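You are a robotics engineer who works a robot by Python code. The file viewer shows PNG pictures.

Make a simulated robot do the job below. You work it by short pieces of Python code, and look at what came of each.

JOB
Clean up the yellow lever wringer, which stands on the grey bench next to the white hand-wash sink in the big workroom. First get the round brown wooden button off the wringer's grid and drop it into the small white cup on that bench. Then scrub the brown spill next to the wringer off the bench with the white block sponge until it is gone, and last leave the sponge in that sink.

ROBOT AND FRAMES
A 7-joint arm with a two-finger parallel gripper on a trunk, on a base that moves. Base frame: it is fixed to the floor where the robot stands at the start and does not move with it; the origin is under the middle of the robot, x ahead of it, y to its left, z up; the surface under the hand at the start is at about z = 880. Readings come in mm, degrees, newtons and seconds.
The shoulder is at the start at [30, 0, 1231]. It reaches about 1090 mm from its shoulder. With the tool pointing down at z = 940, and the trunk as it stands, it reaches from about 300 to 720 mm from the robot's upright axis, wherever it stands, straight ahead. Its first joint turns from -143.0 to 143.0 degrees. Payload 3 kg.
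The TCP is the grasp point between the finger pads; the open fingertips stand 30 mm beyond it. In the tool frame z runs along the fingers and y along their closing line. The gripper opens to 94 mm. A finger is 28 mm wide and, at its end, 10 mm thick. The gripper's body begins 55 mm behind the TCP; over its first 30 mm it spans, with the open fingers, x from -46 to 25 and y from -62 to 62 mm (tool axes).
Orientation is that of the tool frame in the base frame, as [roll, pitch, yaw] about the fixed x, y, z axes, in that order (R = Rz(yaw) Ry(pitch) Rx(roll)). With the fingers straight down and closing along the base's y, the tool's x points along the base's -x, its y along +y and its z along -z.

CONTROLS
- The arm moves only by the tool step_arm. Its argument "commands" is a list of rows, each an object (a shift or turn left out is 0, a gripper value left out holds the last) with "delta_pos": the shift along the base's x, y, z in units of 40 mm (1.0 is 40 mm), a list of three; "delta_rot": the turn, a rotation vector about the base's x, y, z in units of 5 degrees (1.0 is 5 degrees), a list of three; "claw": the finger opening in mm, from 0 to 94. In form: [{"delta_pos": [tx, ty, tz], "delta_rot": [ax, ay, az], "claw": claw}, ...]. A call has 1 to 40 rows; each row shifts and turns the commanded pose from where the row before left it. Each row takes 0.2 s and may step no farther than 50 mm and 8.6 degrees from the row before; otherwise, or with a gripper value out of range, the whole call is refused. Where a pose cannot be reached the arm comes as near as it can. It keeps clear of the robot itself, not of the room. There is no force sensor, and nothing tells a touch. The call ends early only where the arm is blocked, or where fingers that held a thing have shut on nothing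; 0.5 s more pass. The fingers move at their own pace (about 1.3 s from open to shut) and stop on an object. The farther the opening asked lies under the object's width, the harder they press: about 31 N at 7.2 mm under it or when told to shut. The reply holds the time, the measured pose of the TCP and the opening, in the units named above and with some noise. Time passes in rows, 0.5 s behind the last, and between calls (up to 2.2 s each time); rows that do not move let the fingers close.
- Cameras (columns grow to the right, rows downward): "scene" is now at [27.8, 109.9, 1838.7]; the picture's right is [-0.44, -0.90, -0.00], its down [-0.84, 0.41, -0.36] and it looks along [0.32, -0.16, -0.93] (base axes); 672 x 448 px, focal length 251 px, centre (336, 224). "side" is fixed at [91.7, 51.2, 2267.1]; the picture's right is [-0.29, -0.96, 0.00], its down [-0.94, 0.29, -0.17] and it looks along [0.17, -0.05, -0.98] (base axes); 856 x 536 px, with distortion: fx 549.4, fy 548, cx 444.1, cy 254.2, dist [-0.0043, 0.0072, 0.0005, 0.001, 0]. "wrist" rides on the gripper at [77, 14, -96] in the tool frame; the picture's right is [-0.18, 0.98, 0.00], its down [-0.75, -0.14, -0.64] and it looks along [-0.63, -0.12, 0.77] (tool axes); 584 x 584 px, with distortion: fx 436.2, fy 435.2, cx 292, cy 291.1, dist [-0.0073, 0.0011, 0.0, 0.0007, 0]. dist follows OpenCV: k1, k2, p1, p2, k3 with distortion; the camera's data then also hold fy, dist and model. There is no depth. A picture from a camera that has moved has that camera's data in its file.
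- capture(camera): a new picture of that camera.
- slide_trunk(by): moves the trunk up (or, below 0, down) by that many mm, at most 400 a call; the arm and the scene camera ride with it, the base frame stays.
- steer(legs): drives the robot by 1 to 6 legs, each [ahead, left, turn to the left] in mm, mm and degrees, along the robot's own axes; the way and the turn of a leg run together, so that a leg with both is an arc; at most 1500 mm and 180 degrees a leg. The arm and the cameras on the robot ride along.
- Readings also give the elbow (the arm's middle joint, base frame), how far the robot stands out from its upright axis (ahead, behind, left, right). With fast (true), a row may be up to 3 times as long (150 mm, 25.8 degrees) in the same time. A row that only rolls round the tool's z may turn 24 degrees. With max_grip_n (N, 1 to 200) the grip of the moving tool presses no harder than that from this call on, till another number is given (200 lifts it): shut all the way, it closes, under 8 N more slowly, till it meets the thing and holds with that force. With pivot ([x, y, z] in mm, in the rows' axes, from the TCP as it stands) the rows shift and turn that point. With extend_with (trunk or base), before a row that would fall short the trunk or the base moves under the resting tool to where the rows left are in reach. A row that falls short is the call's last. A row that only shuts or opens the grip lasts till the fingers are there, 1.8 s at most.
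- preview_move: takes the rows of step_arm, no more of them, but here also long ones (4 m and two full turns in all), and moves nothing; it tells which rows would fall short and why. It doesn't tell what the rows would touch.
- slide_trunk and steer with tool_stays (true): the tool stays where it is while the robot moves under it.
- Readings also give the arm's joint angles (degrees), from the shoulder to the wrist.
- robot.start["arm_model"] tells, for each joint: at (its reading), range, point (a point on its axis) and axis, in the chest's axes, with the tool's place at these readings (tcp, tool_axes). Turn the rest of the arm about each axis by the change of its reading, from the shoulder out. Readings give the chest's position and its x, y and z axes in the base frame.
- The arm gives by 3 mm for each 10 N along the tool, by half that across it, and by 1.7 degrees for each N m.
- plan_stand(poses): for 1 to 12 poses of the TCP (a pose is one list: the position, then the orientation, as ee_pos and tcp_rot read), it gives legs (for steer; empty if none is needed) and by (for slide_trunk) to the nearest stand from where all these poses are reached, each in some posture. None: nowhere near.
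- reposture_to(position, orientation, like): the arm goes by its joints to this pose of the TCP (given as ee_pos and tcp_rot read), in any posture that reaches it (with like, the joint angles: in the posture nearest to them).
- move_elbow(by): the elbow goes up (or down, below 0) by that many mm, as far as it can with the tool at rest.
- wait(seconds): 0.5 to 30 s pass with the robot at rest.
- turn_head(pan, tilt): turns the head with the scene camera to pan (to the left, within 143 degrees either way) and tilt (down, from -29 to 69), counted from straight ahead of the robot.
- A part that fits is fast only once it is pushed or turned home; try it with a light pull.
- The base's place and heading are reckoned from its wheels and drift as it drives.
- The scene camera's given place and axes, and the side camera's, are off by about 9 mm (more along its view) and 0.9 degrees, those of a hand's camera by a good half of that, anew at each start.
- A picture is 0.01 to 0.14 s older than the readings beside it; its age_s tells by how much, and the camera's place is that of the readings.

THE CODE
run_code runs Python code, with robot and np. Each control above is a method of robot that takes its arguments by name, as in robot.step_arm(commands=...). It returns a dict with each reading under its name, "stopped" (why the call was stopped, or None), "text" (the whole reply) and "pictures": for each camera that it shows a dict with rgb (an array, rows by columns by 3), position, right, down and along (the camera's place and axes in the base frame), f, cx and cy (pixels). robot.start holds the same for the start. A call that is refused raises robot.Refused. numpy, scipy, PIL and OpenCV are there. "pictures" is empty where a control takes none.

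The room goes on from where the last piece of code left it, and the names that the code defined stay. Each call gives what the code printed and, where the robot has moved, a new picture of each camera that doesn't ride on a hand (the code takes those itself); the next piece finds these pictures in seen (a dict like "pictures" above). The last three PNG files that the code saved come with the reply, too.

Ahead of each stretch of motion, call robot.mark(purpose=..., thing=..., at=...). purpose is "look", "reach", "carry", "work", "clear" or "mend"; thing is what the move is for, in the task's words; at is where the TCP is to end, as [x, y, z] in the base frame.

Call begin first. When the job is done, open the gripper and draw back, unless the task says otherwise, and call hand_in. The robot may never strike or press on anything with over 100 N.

Request:
begin()

```text
The code runs in /workdir/runs/start0.
t: 0.0
ee_pos: [420.4, -395.9, 1287.1]
tcp_rot: [179.9, 0.0, -180.0]
finger_gap: 94.1
joint angles: [37.4, 12.6, 7.2, 18.9, -12.4, 22.1, -41.4]
elbow: [275.7, -266.4, 1650.2]
trunk travel left (down, up): [-323.0, 67.0]
robot x, y, heading: [0.9, -2.0, -0.4]
stands out: [488.0, 265.0, 235.0, 465.0]
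chest position: [2.4, -2.8, 1316.0]
chest axes: [[1.0, 0.0, -0.0019], [0.0, 1.0, 0.002], [0.0019, -0.002, 1.0]]
head pan, tilt: [-26.0, 68.8]
at 0 s; pictures: scene, side
```

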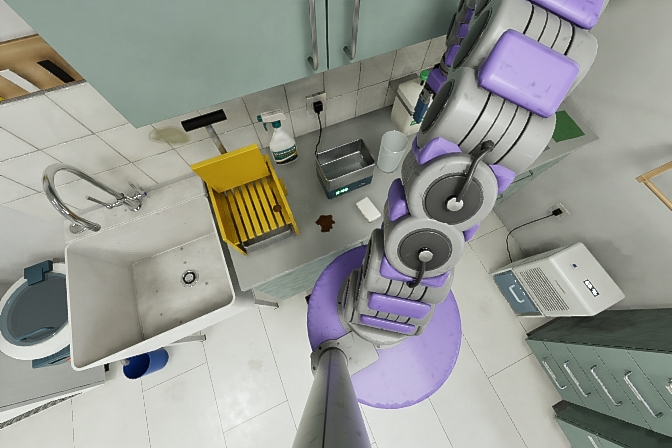

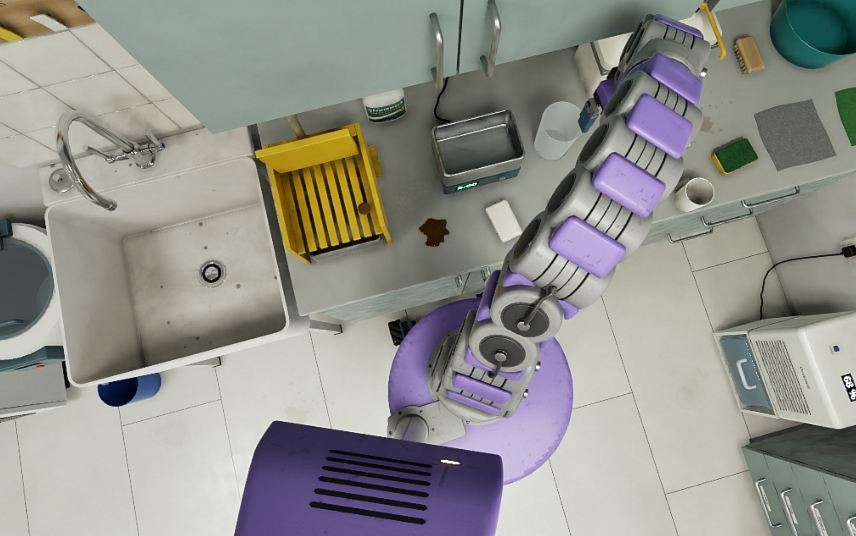

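```python
import json
from PIL import Image
s=robot.start
for k,v in s.items():
    if k!='pictures': print(k, v)
for c,p in s['pictures'].items():
    print(c,{k:v for k,v in p.items() if k!='rgb'})
w=robot.capture(camera='wrist')
print({k:v for k,v in w['pictures']['wrist'].items() if k!='rgb'})
Image.fromarray(w['pictures']['wrist']['rgb']).save('w0.png')
def crop(p,box,sc,name):
    im=Image.fromarray(p['rgb']).crop(box); im=im.resize((im.width*sc,im.height*sc),Image.BICUBIC); im.save(name)
crop(s['pictures']['side'],(240,90,560,300),4,'a.png')
crop(s['pictures']['scene'],(180,110,420,280),5,'b.png')
```

```text
stopped None
text t: 0.0
ee_pos: [420.4, -395.9, 1287.1]
tcp_rot: [179.9, 0.0, -180.0]
finger_gap: 94.1
joint angles: [37.4, 12.6, 7.2, 18.9, -12.4, 22.1, -41.4]
elbow: [275.7, -266.4, 1650.2]
trunk travel left (down, up): [-323.0, 67.0]
robot x, y, heading: [0.9, -2.0, -0.4]
stands out: [488.0, 265.0, 235.0, 465.0]
chest position: [2.4, -2.8, 1316.0]
chest axes: [[1.0, 0.0, -0.0019], [0.0, 1.0, 0.002], [0.0019, -0.002, 1.0]]
head pan, tilt: [-26.0, 68.8]
t 0.0
ee_pos [420.4, -395.9, 1287.1]
tcp_rot [179.9, 0.0, -180.0]
finger_gap 94.1
joint angles [37.4, 12.6, 7.2, 18.9, -12.4, 22.1, -41.4]
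elbow [275.7, -266.4, 1650.2]
trunk travel left (down, up) [-323.0, 67.0]
robot x, y, heading [0.9, -2.0, -0.4]
stands out [488.0, 265.0, 235.0, 465.0]
chest position [2.4, -2.8, 1316.0]
chest axes [[1.0, 0.0, -0.0019], [0.0, 1.0, 0.002], [0.0019, -0.002, 1.0]]
head pan, tilt [-26.0, 68.8]
arm_model {'at': [37.45, 12.63, 7.23, 18.86, -12.44, 22.08, -41.42], 'range': [[-141.0, 141.0], [-24.0, 37.0], [-36.0, 36.0], [-17.0, 37.0], [-164.0, 164.0], [-39.0, 39.0], [-172.0, 172.0]], 'point': [[27.7, 2.4, -84.1], [62.3, -23.9, 129.2], [123.1, -81.3, 236.6], [270.3, -264.5, 334.4], [317.2, -305.8, 307.2], [414.2, -391.3, 170.9], [414.3, -391.5, 110.9]], 'axis': [[0.0019, -0.002, -1.0], [1.8241, 2.3818, -0.0013], [1.2552, -0.962, -1.2244], [2.8409, 2.7032, 0.7885], [0.6876, -0.606, -0.4], [1.9832, 2.251, -0.0009], [0.0024, -0.0025, -1.0]], 'slides': [False, False, False, False, False, False, False], 'tcp': [414.7, -391.8, -24.1], 'tool_axes': [[-1.0, -0.0007, -0.0024], [-0.0007, 1.0, -0.0025], [0.0024, -0.0025, -1.0]]}
scene {'position': array([  27.8,  109.9, 1838.7]), 'right': array([-0.4381, -0.8989, -0.001 ]), 'down': array([-0.8385,  0.4091, -0.36  ]), 'along': array([ 0.324 , -0.1569, -0.933 ]), 'f': 250.9, 'cx': 336.0, 'cy': 224.0, 'age_s': 0.043}
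wrist {'position': array([ 344.6, -382.4, 1382.4]), 'right': array([1.836e-01, 9.830e-01, 4.000e-04]), 'down': array([ 0.7544, -0.1412,  0.641 ]), 'along': array([ 0.6302, -0.1175, -0.7675]), 'f': 436.2, 'cx': 292.0, 'cy': 291.1, 'fy': 435.2, 'dist': array([-0.0073,  0.0011,  0.    ,  0.0007,  0.    ]), 'model': 'radial', 'age_s': 0.029}
side {'position': array([  91.7,   51.2, 2267.1]), 'right': array([-0.2945, -0.9557,  0.    ]), 'down': array([-0.9409,  0.2899, -0.1749]), 'along': array([ 0.1671, -0.0515, -0.9846]), 'f': 549.4, 'cx': 444.1, 'cy': 254.2, 'fy': 548.0, 'dist': array([-0.0043,  0.0072,  0.0005,  0.001 ,  0.    ]), 'model': 'radial', 'age_s': 0.114}
{'position': array([ 344.7, -382.9, 1382.5]), 'right': array([0.1836, 0.983 , 0.0013]), 'down': array([ 0.7552, -0.1419,  0.64  ]), 'along': array([ 0.6293, -0.1166, -0.7684]), 'f': 436.2, 'cx': 292.0, 'cy': 291.1, 'fy': 435.2, 'dist': array([-0.0073,  0.0011,  0.    ,  0.0007,  0.    ]), 'model': 'radial', 'age_s': 0.026}
at 2 s; pictures: w0.png, a.png, b.png
```

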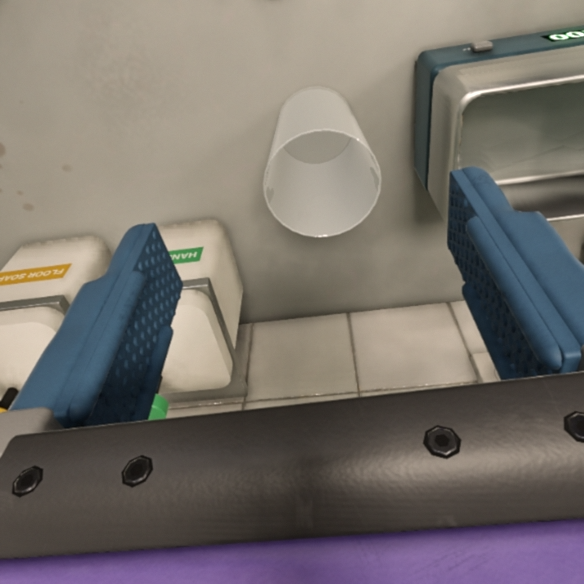

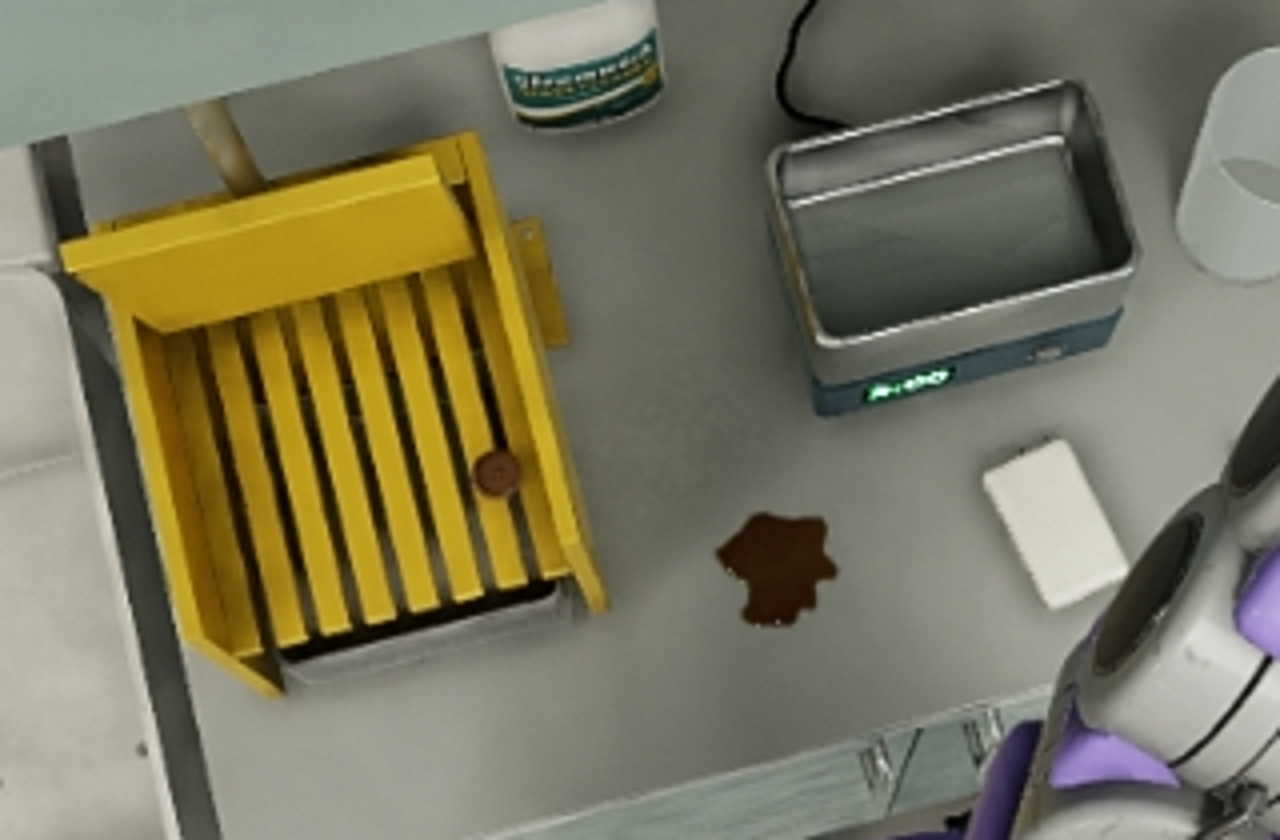

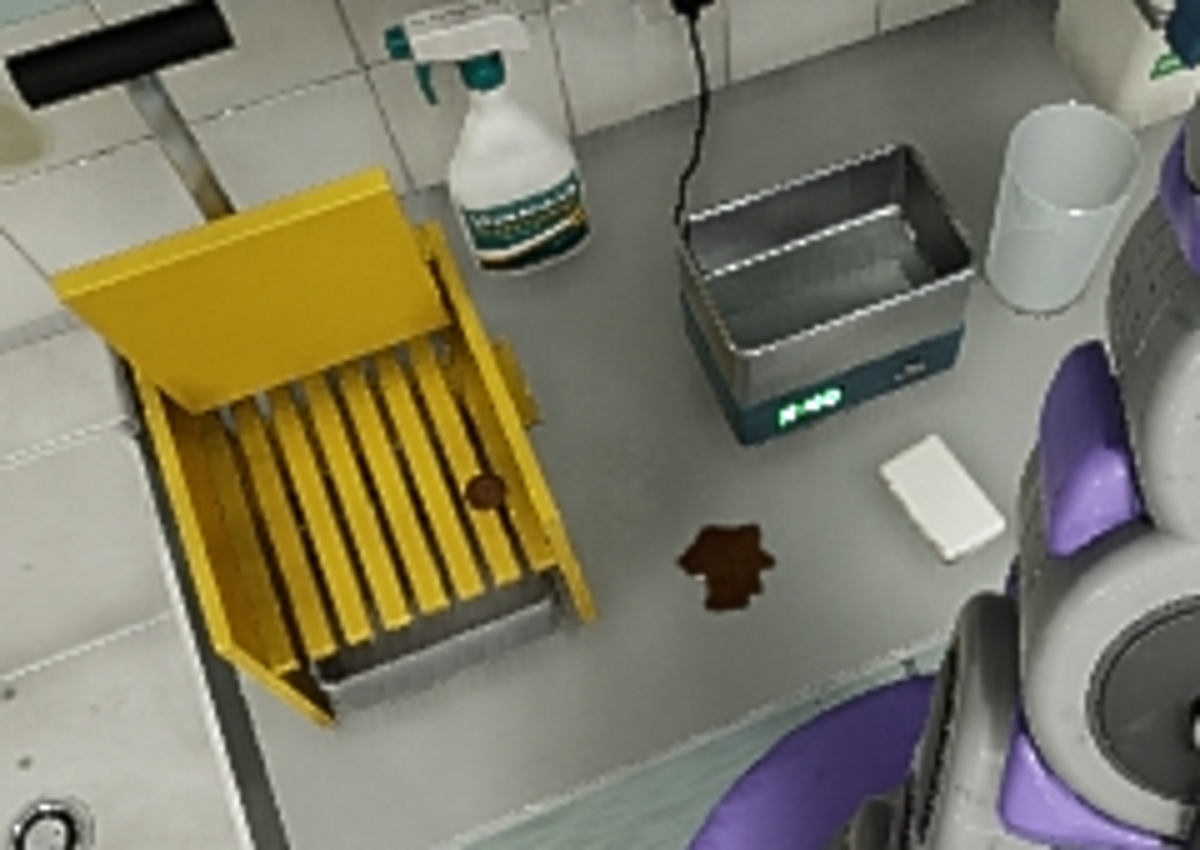

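```python
import cv2
from scipy.spatial.transform import Rotation as Rot
def ray(p,uv):
    K=np.array([[p['f'],0,p['cx']],[0,p.get('fy',p['f']),p['cy']],[0,0,1]])
    d=np.array(p.get('dist',np.zeros(5)),float)
    n=cv2.undistortPoints(np.array([[uv]],float),K,d)[0,0]
    v=n[0]*np.array(p['right'])+n[1]*np.array(p['down'])+np.array(p['along'])
    return np.array(p['position'],float),v/np.linalg.norm(v)
def onz(p,uv,z):
    o,v=ray(p,uv); return o+v*(z-o[2])/v[2]
def tri(*pu):
    A=np.zeros((3,3));b=np.zeros(3);rs=[]
    for p,uv in pu:
        o,v=ray(p,uv);M=np.eye(3)-np.outer(v,v);A+=M;b+=M@o;rs.append((o,M))
    x=np.linalg.solve(A,b)
    return np.round(x,1),[round(float(np.linalg.norm(M@(x-o))),1) for o,M in rs]
def proj(p,X):
    K=np.array([[p['f'],0,p['cx']],[0,p.get('fy',p['f']),p['cy']],[0,0,1]])
    d=np.array(p.get('dist',np.zeros(5)),float)
    X=np.atleast_2d(np.array(X,float))-p['position']
    C=np.stack([X@p['right'],X@p['down'],X@p['along']],1)
    return cv2.projectPoints(C,np.zeros(3),np.zeros(3),K,d)[0][:,0]
S0=s['pictures']['side'];C0=s['pictures']['scene'];W0=w['pictures']['wrist']
a=lambda x,y:(240+(x+.5)/4-.5,90+(y+.5)/4-.5)
b=lambda x,y:(180+(x+.5)/5-.5,110+(y+.5)/5-.5)
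pts={'button':((497,473),(486,491)),'spill left':((717,553),(680,563)),'spill right':((837,572),(774,561)),
'wr front right foot':((603,611),(591,618)),'wr front left foot':((279,696),(330,724)),'left wall top front':((190,642),(222,650)),
'plate top left':((62,246),(53,279)),'plate top right':((432,156),(385,170)),'right wall back top':((472,132),(438,226)),
'sponge c1':((1062,438),(935,435)),'sponge c2':((984,478),(880,468)),'sponge c3':((1052,606),(948,557)),
'grid end right':((526,582),(520,578)),'grid end left':((280,647),(312,657)),
'us corner':((822,345),(742,355)),'us corner2':((1137,262),(972,268))}
for k,(u,v) in pts.items():
    print(k,tri((S0,a(*u)),(C0,b(*v))), onz(S0,a(*u),880).round(), onz(C0,b(*v),880).round())
print('cup',onz(S0,(699,190),950),onz(S0,(688,200),880))
crop(S0,(620,100,856,260),5,'a.png')
crop(S0,(20,90,330,410),3,'b.png')
crop(S0,(330,170,410,270),10,'c.png')
```

```text
button (array([ 469. ,  135.1, 1004.9]), [1.2, 1.2]) [506. 142. 880.] [535. 140. 880.]
spill left (array([421.4,  18.2, 839.1]), [1.6, 1.6]) [413.  21. 880.] [405.  21. 880.]
spill right (array([382.3, -52.8, 854.1]), [1.3, 1.3]) [378. -50. 880.] [372. -50. 880.]
wr front right foot (array([405.1, 103.8, 846.3]), [0.9, 0.9]) [397. 102. 880.] [393. 105. 880.]
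wr front left foot (array([408.6, 322.6, 862.3]), [3.9, 3.9]) [405. 315. 880.] [401. 323. 880.]
left wall top front (array([ 406. ,  323.5, 1067.6]), [4.3, 4.3]) [456. 361. 880.] [497. 381. 880.]
plate top left (array([ 570.3,  294.9, 1244.7]), [3.9, 3.9]) [742. 377. 880.] [903. 415. 880.]
plate top right (array([ 565.9,  106.5, 1237.1]), [0.8, 0.8]) [730. 125. 880.] [886. 106. 880.]
right wall back top (array([ 649.2,   88.5, 1071.9]), [0.0, 0.0]) [739.  95. 880.] [805.  83. 880.]
sponge c1 (array([ 415.3, -217.9,  889. ]), [4.0, 4.0]) [ 420. -217.  880.] [ 416. -224.  880.]
sponge c2 (array([ 402.8, -158.9,  900.7]), [3.0, 3.0]) [ 409. -160.  880.] [ 409. -167.  880.]
sponge c3 (array([ 312.7, -176.2,  886.3]), [2.5, 2.5]) [ 316. -175.  880.] [ 313. -180.  880.]
grid end right (array([407.2, 138.8, 976.4]), [1.4, 1.4]) [431. 144. 880.] [450. 144. 880.]
grid end left (array([ 405.2,  287.8, 1002. ]), [3.6, 3.6]) [436. 307. 880.] [460. 318. 880.]
us corner (array([ 479.7,  -73.5, 1026.5]), [2.6, 2.6]) [527. -86. 880.] [ 560. -109.  880.]
us corner2 (array([ 475.8, -268.3, 1019.3]), [2.3, 2.3]) [ 520. -302.  880.] [ 550. -335.  880.]
cup [ 284.15459519 -670.93153456  950.        ] [ 277.52722139 -671.80475258  880.        ]
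at 2 s; pictures: a.png, b.png, c.png
```

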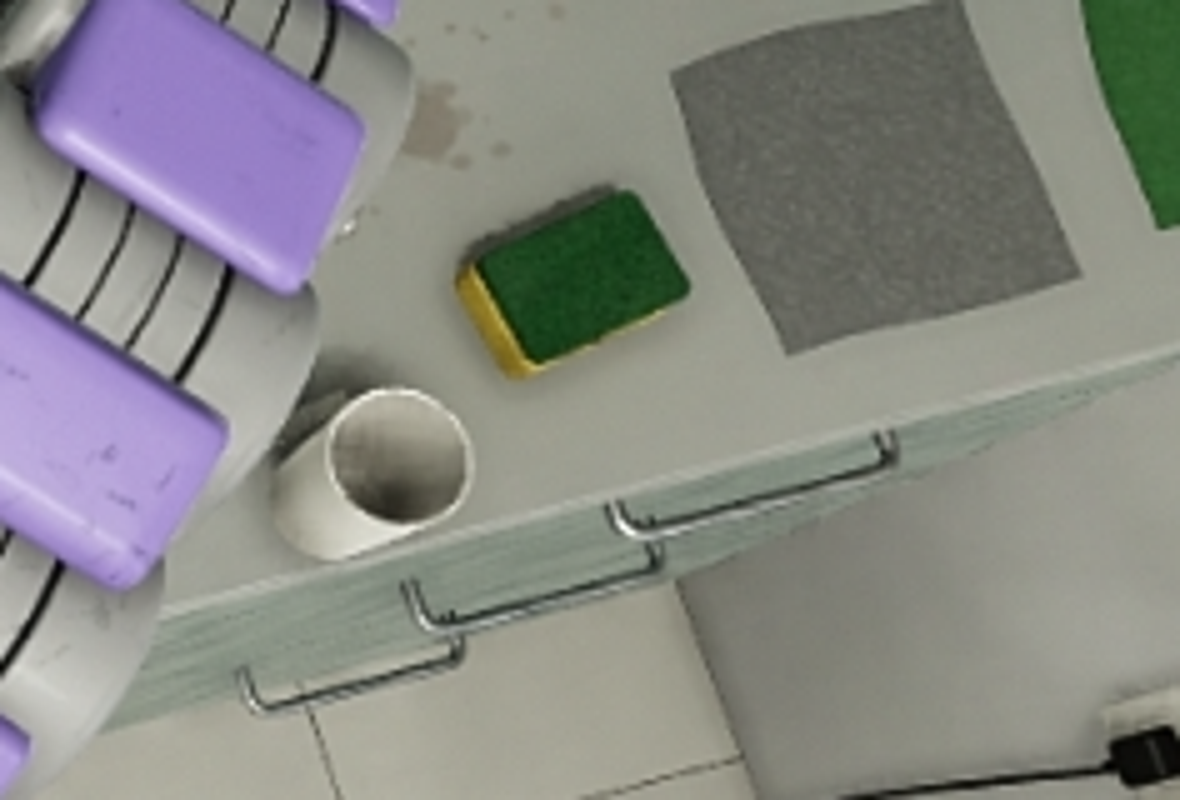

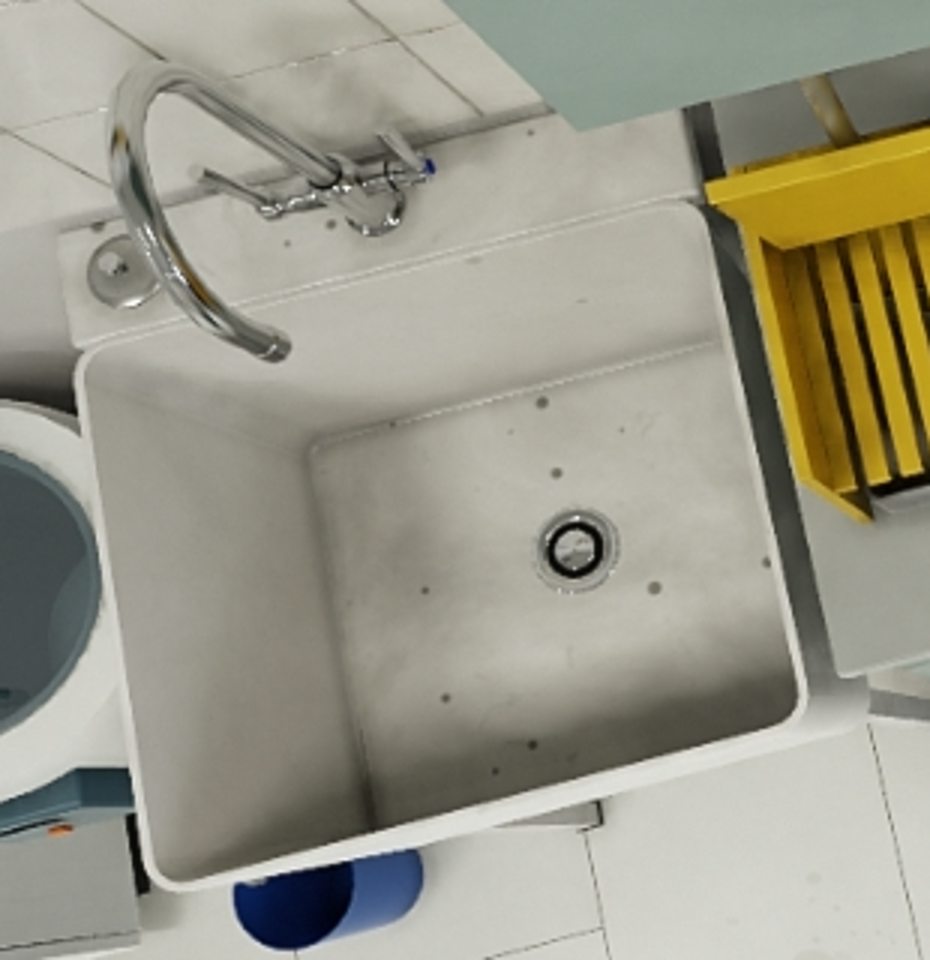

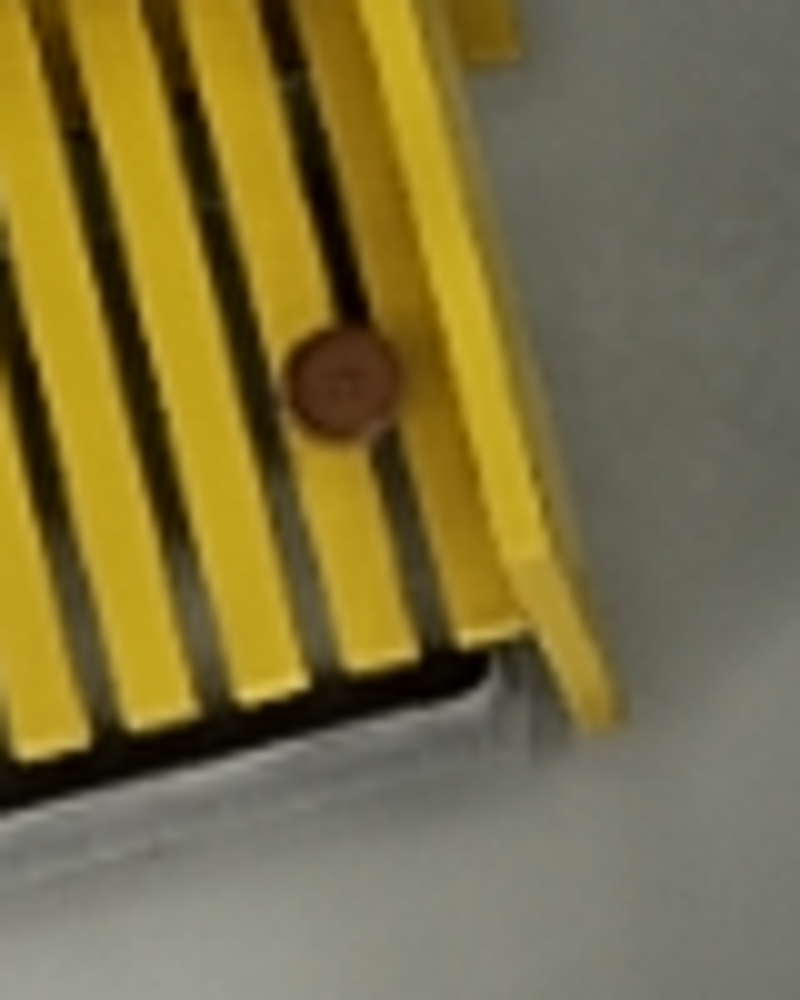

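```python
pts={'cab corner':((213,133),(136,128)),'cab seam bottom':((458,74),(328,70)),'drain':((212,273),(189.5,277.5)),
'sink floor back left':((123,238),(131,262)),'sink rim front left':((74,384),(73,368)),'sink rim front right':((286,329),(233,303)),'sink rim back right':((253,158),(205,194)),
'spout':((114,206),(98,228)),'lever root':((302,137),(223,152)),'handle1 bottom':((438,88),(315,69)),'handle2 bottom':((489,76),(352,59))}
for k,(u,v) in pts.items():
    print(k,tri((S0,u),(C0,v)))
def Rof(rpy): return Rot.from_euler('xyz',rpy,degrees=True)
def rows_to(p0,r0,p1,r1,n=1,claw=None):
    dp=(np.array(p1,float)-p0)/40/n
    dr=(Rof(r1)*Rof(r0).inv()).as_rotvec(degrees=True)/5/n
    rs=[{'delta_pos':dp.tolist(),'delta_rot':dr.tolist()} for i in range(n)]
    if claw is not None: rs[0]['claw']=claw
    return rs
p0=np.array(s['ee_pos']);r0=s['tcp_rot']
for yaw in (90,-90):
    r1=[180,0,yaw]
    rs=rows_to(p0,r0,[465,135,1200],r1)+rows_to(np.array([465,135,1200]),r1,[470,135,1035],r1)
    print(yaw,robot.preview_move(commands=rs)['text'])
crop(C0,(380,0,620,200),5,'a.png')
crop(S0,(540,0,760,180),5,'b.png')
```

```text
cab corner (array([ 528.3,  307.6, 1439. ]), [5.0, 5.0])
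cab seam bottom (array([ 512.2, -103.8, 1434.9]), [1.7, 1.7])
drain (array([533.3, 676.5, 572.4]), [5.0, 5.0])
sink floor back left (array([697.9, 878.8, 649.1]), [2.3, 2.3])
sink rim front left (array([271.2, 911.1, 940.4]), [6.2, 6.2])
sink rim front right (array([265.7, 436.7, 816.2]), [7.3, 7.3])
sink rim back right (array([711.6, 382.7, 907.7]), [3.0, 3.0])
spout (array([ 604.2,  658.4, 1098.1]), [6.6, 6.6])
lever root (array([ 570.7,  199.2, 1247.5]), [3.7, 3.7])
handle1 bottom (array([ 478.9,  -59.9, 1474.7]), [1.7, 1.7])
handle2 bottom (array([ 475.4, -142.6, 1472.1]), [2.4, 2.4])
90 every row is in reach
-90 every row is in reach
at 5 s; pictures: scene, side, a.png, b.png
```

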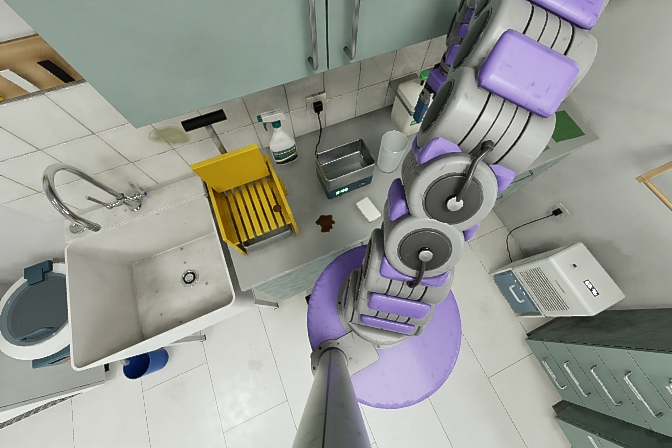

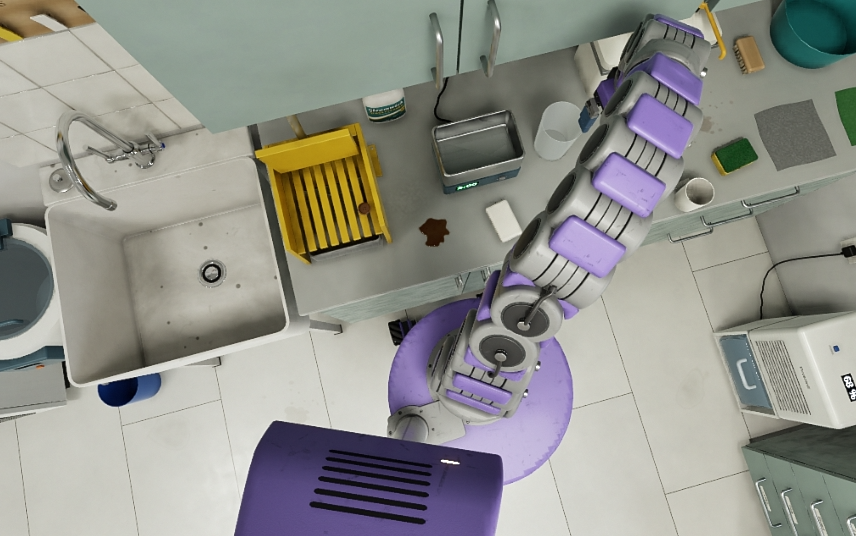

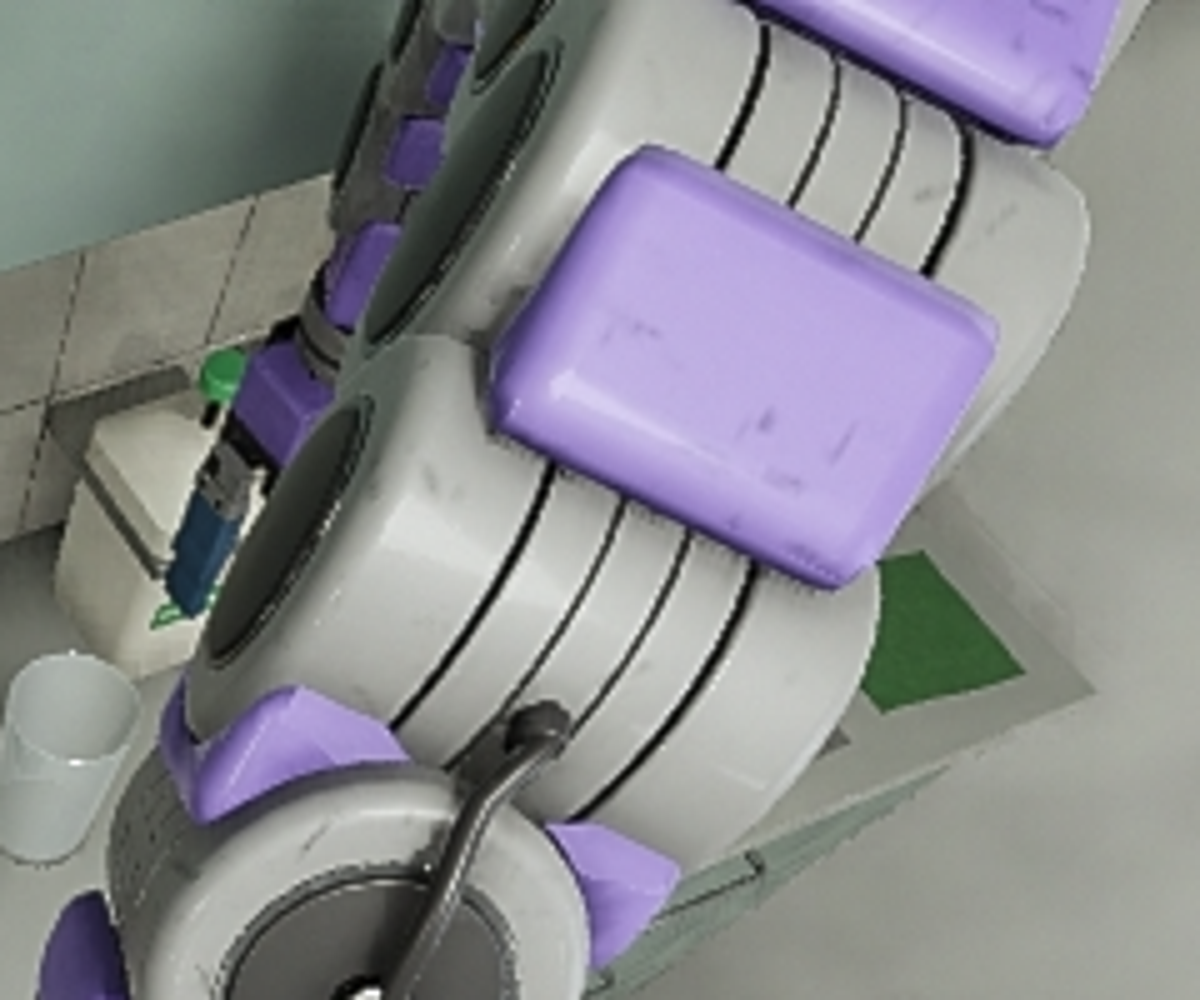

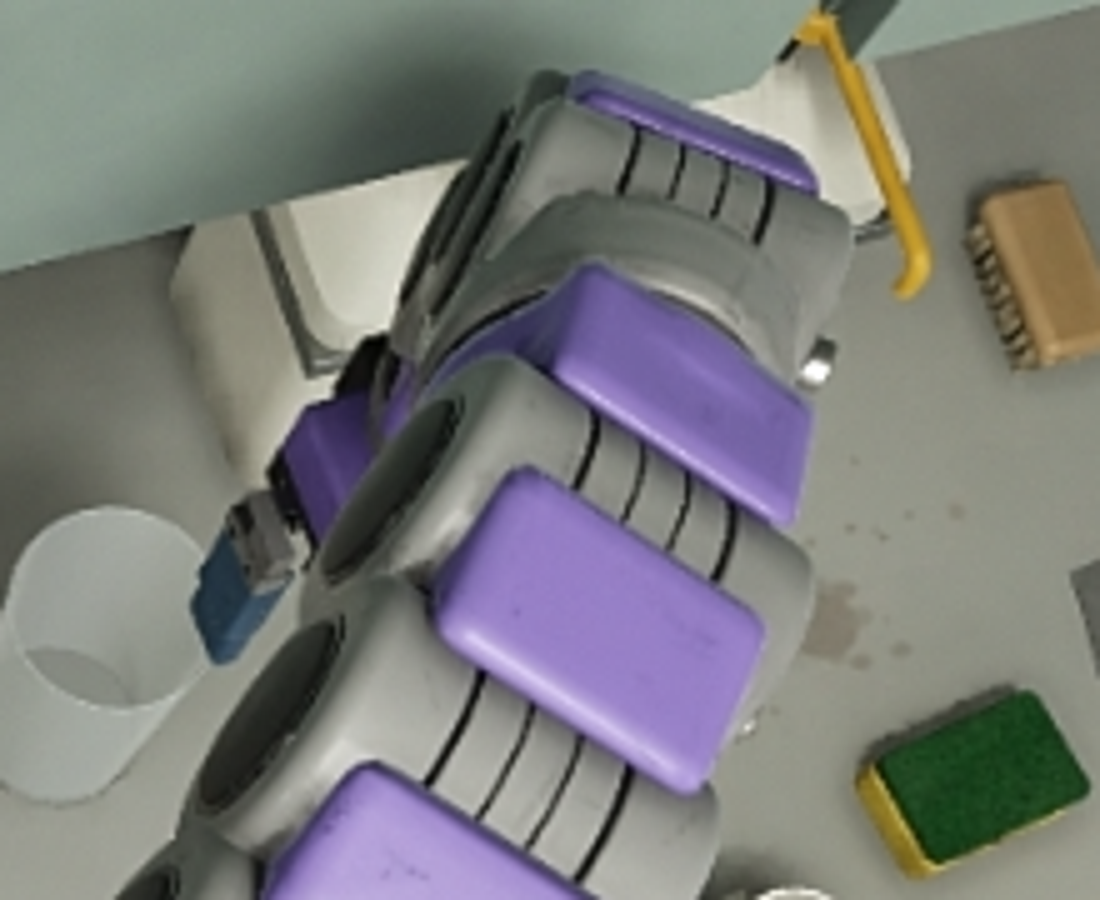

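```python
from scipy.spatial.transform import Slerp
from math import comb
cur={'p':np.array(s['ee_pos'],float),'R':Rof(s['tcp_rot'])}
def bez(P,t):
    n=len(P)-1; return sum(comb(n,i)*(1-t)**(n-i)*t**i*np.array(P[i],float) for i in range(n+1))
def plan(ctrl,R1=None,claw=None,vmax=40,rmax=7.5,rspan=(0,1),clawat=0,nmin=2):
    P=[cur['p']]+[np.array(c,float) for c in ctrl]
    R0=cur['R'];R1=R0 if R1 is None else R1
    ts=np.linspace(0,1,400);X=np.array([bez(P,t) for t in ts])
    L=np.r_[0,np.cumsum(np.linalg.norm(np.diff(X,axis=0),axis=1))]
    rv=(R1*R0.inv()).as_rotvec(degrees=True)
    for n in range(nmin,41):
        wv=np.minimum(1,np.minimum(np.arange(n)+.7,n-np.arange(n)-.3)/3.0);u=np.r_[0,np.cumsum(wv)]/wv.sum()
        Q=np.stack([np.interp(u*L[-1],L,X[:,k]) for k in range(3)],1)
        f=np.clip((u-rspan[0])/(rspan[1]-rspan[0]),0,1)
        d=np.diff(Q,axis=0);df=np.diff(f)
        if np.linalg.norm(d,axis=1).max()<=vmax and df.max()*np.linalg.norm(rv)<=rmax: break
    else: raise Exception('too long')
    rows=[{'delta_pos':(d[i]/40).tolist(),'delta_rot':(rv*df[i]/5).tolist()} for i in range(n)]
    if claw is not None: rows[min(n-1,int(clawat*n))]['claw']=claw
    return rows,Q,R1
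def show(r):
    print({k:r[k] for k in ('t','ee_pos','tcp_rot','finger_gap','joint angles','elbow','chest position','stopped') if k in r})
def go(ctrl,R1=None,**k):
    rows,Q,R1=plan(ctrl,R1,**k)
    pv=robot.preview_move(commands=rows)['text']
    if 'every row is in reach' not in pv:
        print('NOT MOVED',pv);return None
    r=robot.step_arm(commands=rows);show(r)
    cur['p']=Q[-1];cur['R']=R1
    print('n',len(rows),'err',np.round(np.array(r['ee_pos'])-Q[-1],1))
    return r
views={'w0':w}
def wr(name,sc=2):
    r=robot.capture(camera='wrist');views[name]=r
    crop(r['pictures']['wrist'],(0,0,584,584),sc,name+'.png');show(r);return r['pictures']['wrist']
robot.mark(purpose='reach',thing='round brown wooden button',at=[455,140,1165])
r=go([[355,-170,1165],[455,140,1165]],Rof([180,0,88]),claw=50,rspan=(0.1,0.95))
print(r['text'],list(r['pictures']))
W1=wr('w1')
```

```text
{'t': 9.6, 'ee_pos': [454.0, 141.3, 1167.0], 'tcp_rot': [-179.9, -0.1, 87.9], 'finger_gap': 49.7, 'joint angles': [-7.4, 10.7, -20.0, 28.3, 54.5, 14.0, 77.2], 'elbow': [320.4, 171.0, 1586.0], 'chest position': [1.2, 2.2, 1315.7], 'stopped': None}
n 18 err [-1.   1.3  2. ]
t: 9.6
ee_pos: [454.0, 141.3, 1167.0]
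tcp_rot: [-179.9, -0.1, 87.9]
finger_gap: 49.7
joint angles: [-7.4, 10.7, -20.0, 28.3, 54.5, 14.0, 77.2]
elbow: [320.4, 171.0, 1586.0]
joints allow a turn about the tool's z of: [100.0, -320.0]
trunk travel left (down, up): [-323.0, 67.0]
robot x, y, heading: [0.9, -2.0, -0.4]
stands out: [514.0, 265.0, 250.0, 235.0]
chest position: [1.2, 2.2, 1315.7]
chest axes: [[1.0, 0.0, -0.002], [0.0, 1.0, -0.0018], [0.002, 0.0018, 1.0]]
head pan, tilt: [-26.0, 68.8] []
{'stopped': None}
at 10 s; pictures: scene, side, w1.png
```

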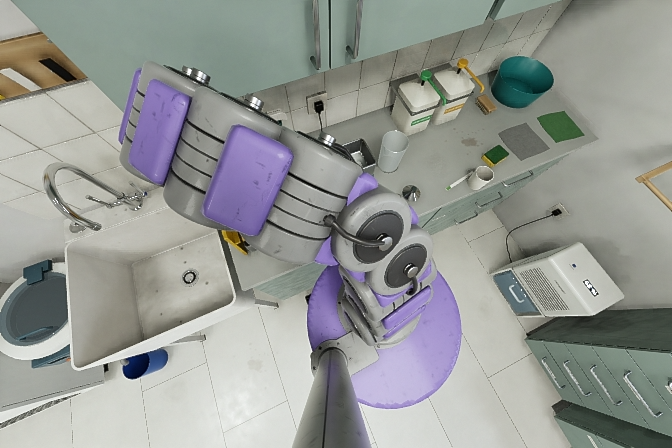

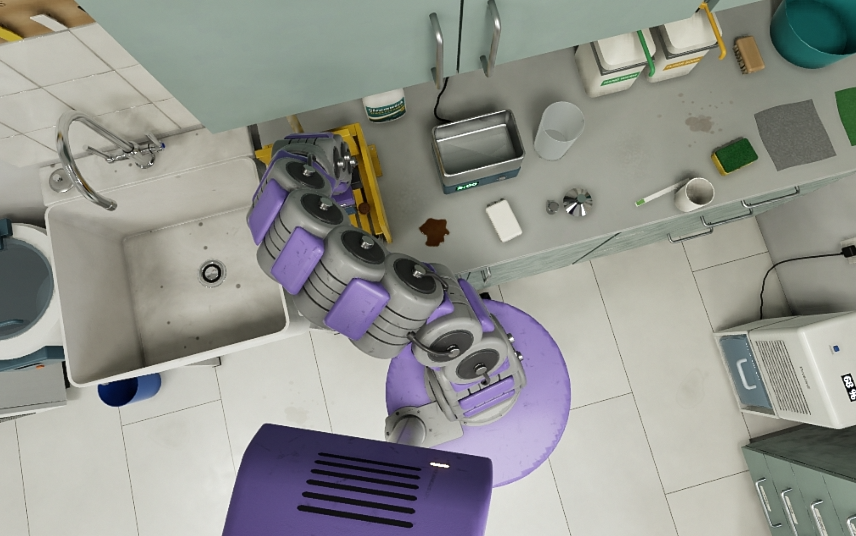

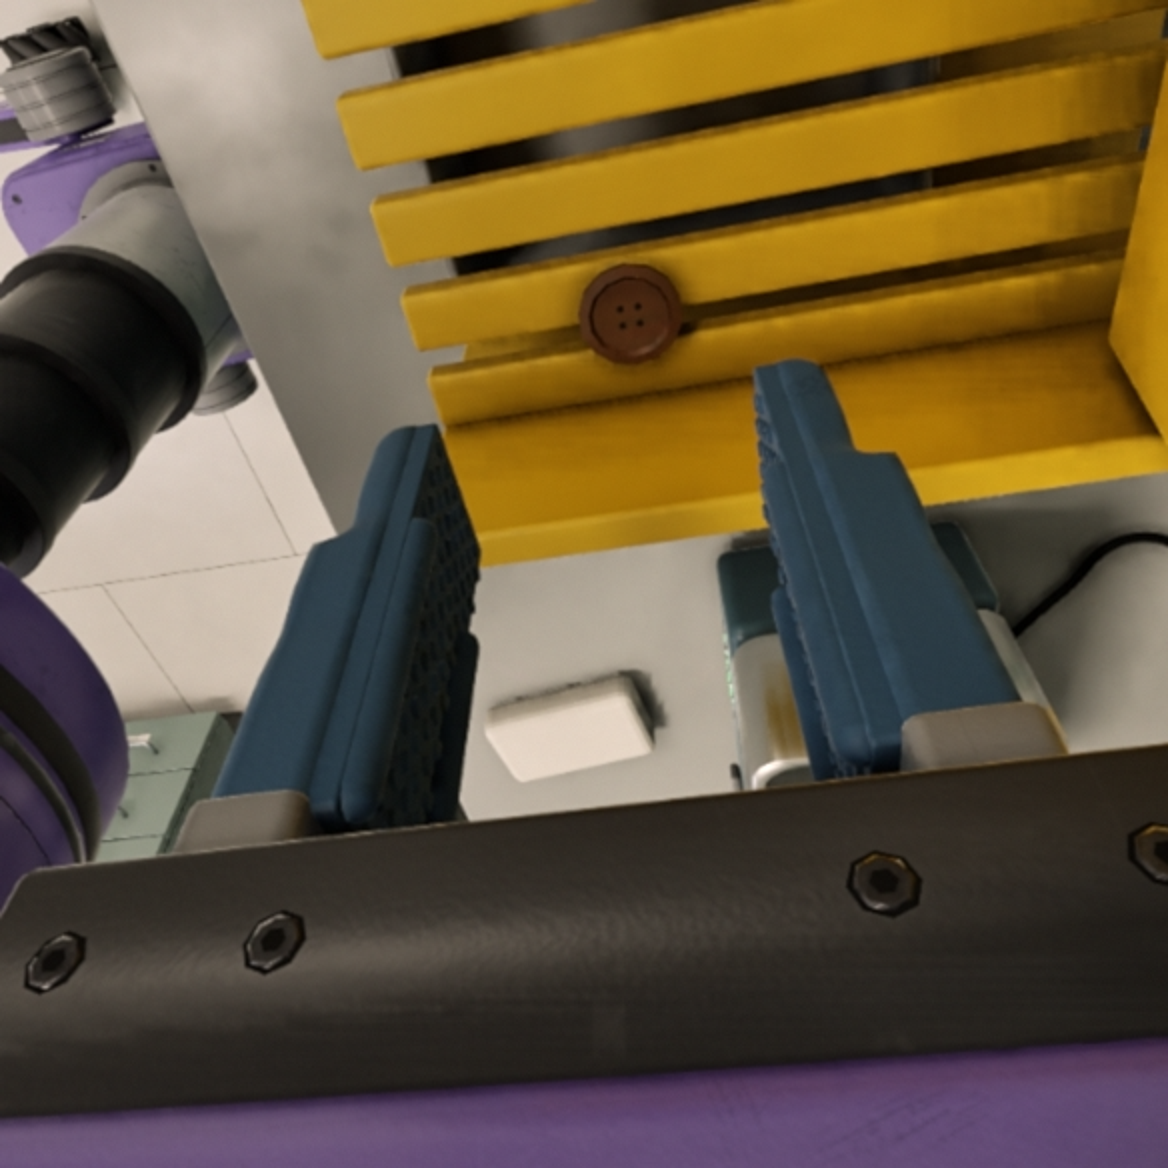

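```python
S1=seen['side'];C1=seen['scene']
views['w1r']=r
h=lambda x,y:((x+.5)/2-.5,(y+.5)/2-.5)
c=lambda x,y:(330+(x+.5)/10-.5,170+(y+.5)/10-.5)
print('button',tri((W1,h(630,317)),(S0,c(345,383))),tri((W1,h(630,317)),(C0,b(486,491))))
print('slat6 r',tri((W1,h(420,351)),(S0,c(418,648))),tri((W1,h(420,351)),(C0,b(520,574))))
print('sponge c1',tri((W1,h(653,750)),(S0,a(1062,438))),tri((W1,h(653,750)),(C0,b(935,435))))
for z in (980,990,1000,1010):
    print(z,[onz(W1,h(*u),z).round(1)[:2] for u in [(630,317),(580,320),(681,312),(443,428),(1110,322),(430,378),(420,351),(402,298),(392,267),(371,207),(360,170)]])
    yw=onz(W1,h(700,388),z)[1]
    o,v=ray(W1,h(700,502));print('   wall top',(o+v*(yw-o[1])/v[1]).round(1))
Rt=Rof(r['tcp_rot']).as_matrix();pt=np.array(r['ee_pos'])
print('cam in tool',Rt.T@(W1['position']-pt))
for x in (-14,0,14):
  for y in (-25,25):
    print(x,y,(proj(W1,pt+Rt@[x,y,30])*2).round(),(proj(W1,pt+Rt@[x,y,0])*2).round())
crop(W1,(150,160,470,420),4,'a.png')
crop(S1,(470,160,730,260),5,'b.png')
crop(C1,(380,130,520,220),8,'c.png')
```

```text
button (array([ 458.5,  128.4, 1050.6]), [4.0, 4.0]) (array([ 456.4,  129. , 1040.9]), [8.3, 8.3])
slat6 r (array([ 398.1,  127.9, 1036.5]), [6.2, 6.2]) (array([ 394.3,  128.5, 1026.6]), [10.5, 10.5])
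sponge c1 (array([ 414.8, -211.3,  913.5]), [2.7, 2.7]) (array([ 411.8, -219.2,  903.8]), [5.6, 5.6])
980 [array([458.5,  95.8]), array([441.8,  98.5]), array([475.7,  93.8]), array([382.9,  68.7]), array([617.4,  58.8]), array([384.9,  89.1]), array([384.8,  99.6]), array([385.3, 119. ]), array([385.8, 129.6]), array([386.1, 148.9]), array([386.8, 159.8])]
   wall top [ 471.3   64.3 1049.5]
990 [array([459. , 100.1]), array([442.8, 102.6]), array([475.5,  98.2]), array([386.,  74.]), array([612.2,  64.4]), array([387.9,  93.6]), array([387.9, 103.8]), array([388.4, 122.4]), array([388.8, 132.6]), array([389.1, 151.2]), array([389.8, 161.8])]
   wall top [ 471.3   69.7 1057. ]
1000 [array([459.4, 104.3]), array([443.8, 106.8]), array([475.3, 102.5]), array([389.1,  79.2]), array([607.1,  70. ]), array([390.9,  98.1]), array([390.9, 107.9]), array([391.4, 125.9]), array([391.8, 135.7]), array([392.1, 153.6]), array([392.8, 163.8])]
   wall top [ 471.3   75.  1064.6]
1010 [array([459.9, 108.6]), array([444.9, 111. ]), array([475.2, 106.8]), array([392.2,  84.4]), array([601.9,  75.5]), array([394. , 102.6]), array([393.9, 112. ]), array([394.4, 129.3]), array([394.8, 138.8]), array([395.1, 156. ]), array([395.7, 165.8])]
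   wall top [ 471.3   80.4 1072.1]
cam in tool [ 76.24944463  14.25206343 -97.29209054]
-14 -25 [[465. 535.]] [[444. 651.]]
-14 25 [[740. 494.]] [[767. 607.]]
0 -25 [[443. 471.]] [[417. 583.]]
0 25 [[734. 425.]] [[762. 534.]]
14 -25 [[418. 400.]] [[386. 506.]]
14 25 [[727. 347.]] [[756. 449.]]
at 10 s; pictures: a.png, b.png, c.png
```

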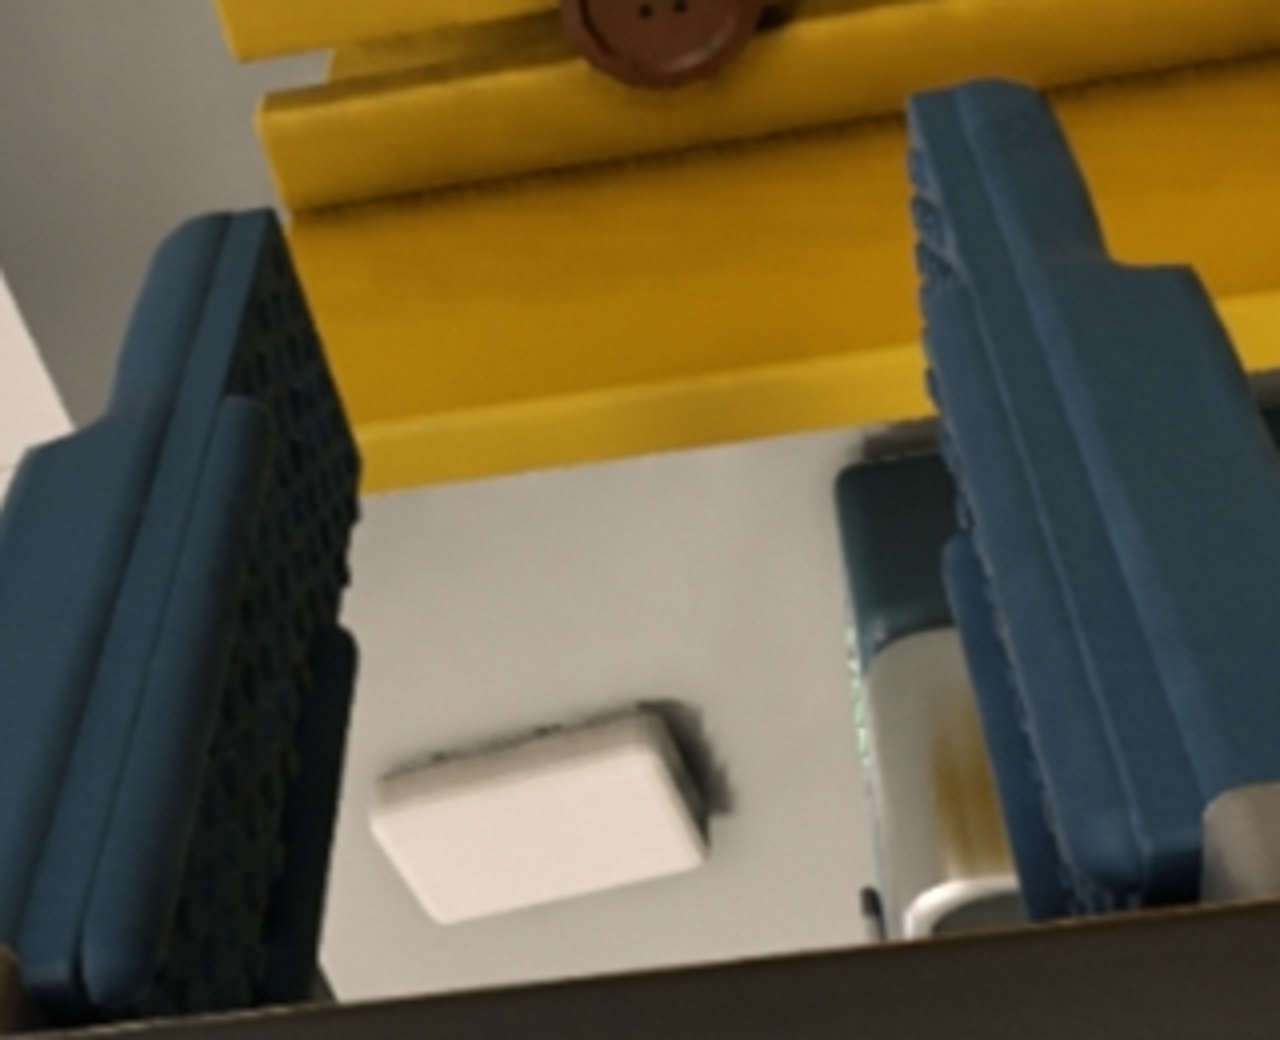

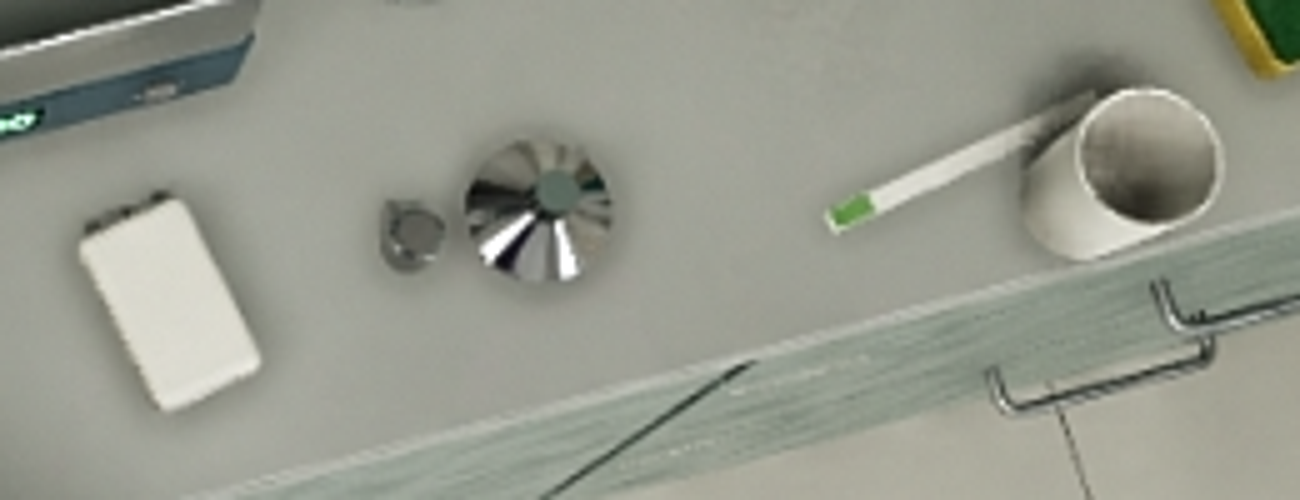

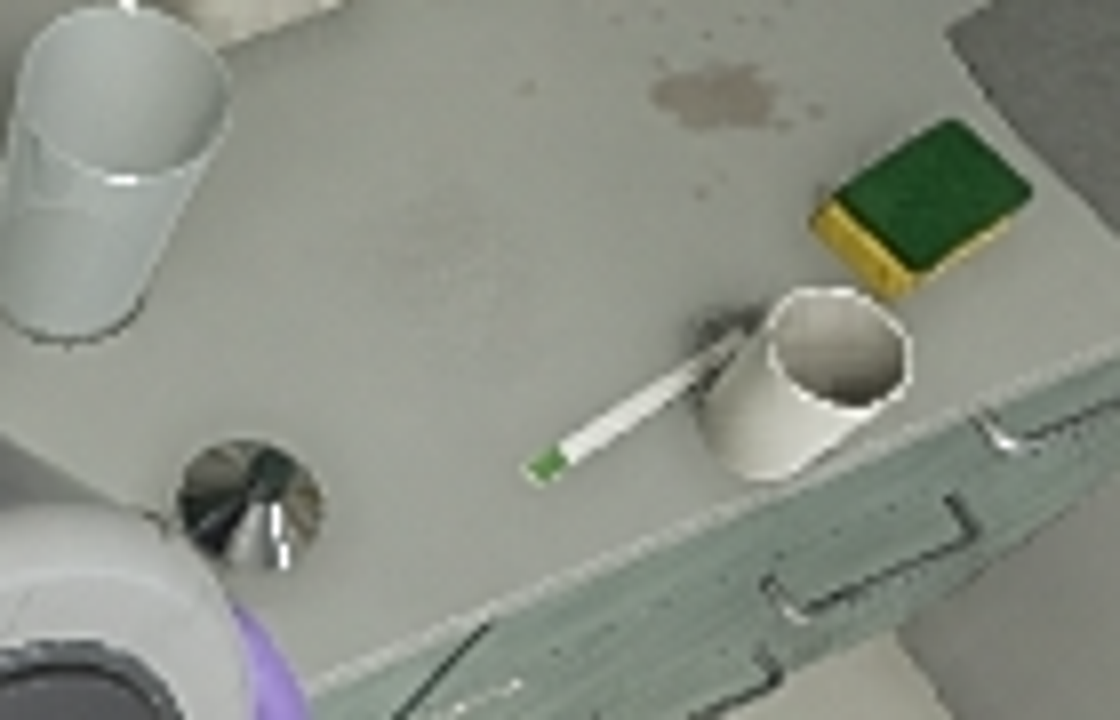

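```python
crop(S1,(420,20,760,220),4,'a.png')
crop(C1,(330,50,530,210),6,'b.png')
crop(W0,(0,0,584,430),2,'c.png')
```

```text
at 10 s; pictures: a.png, b.png, c.png
```

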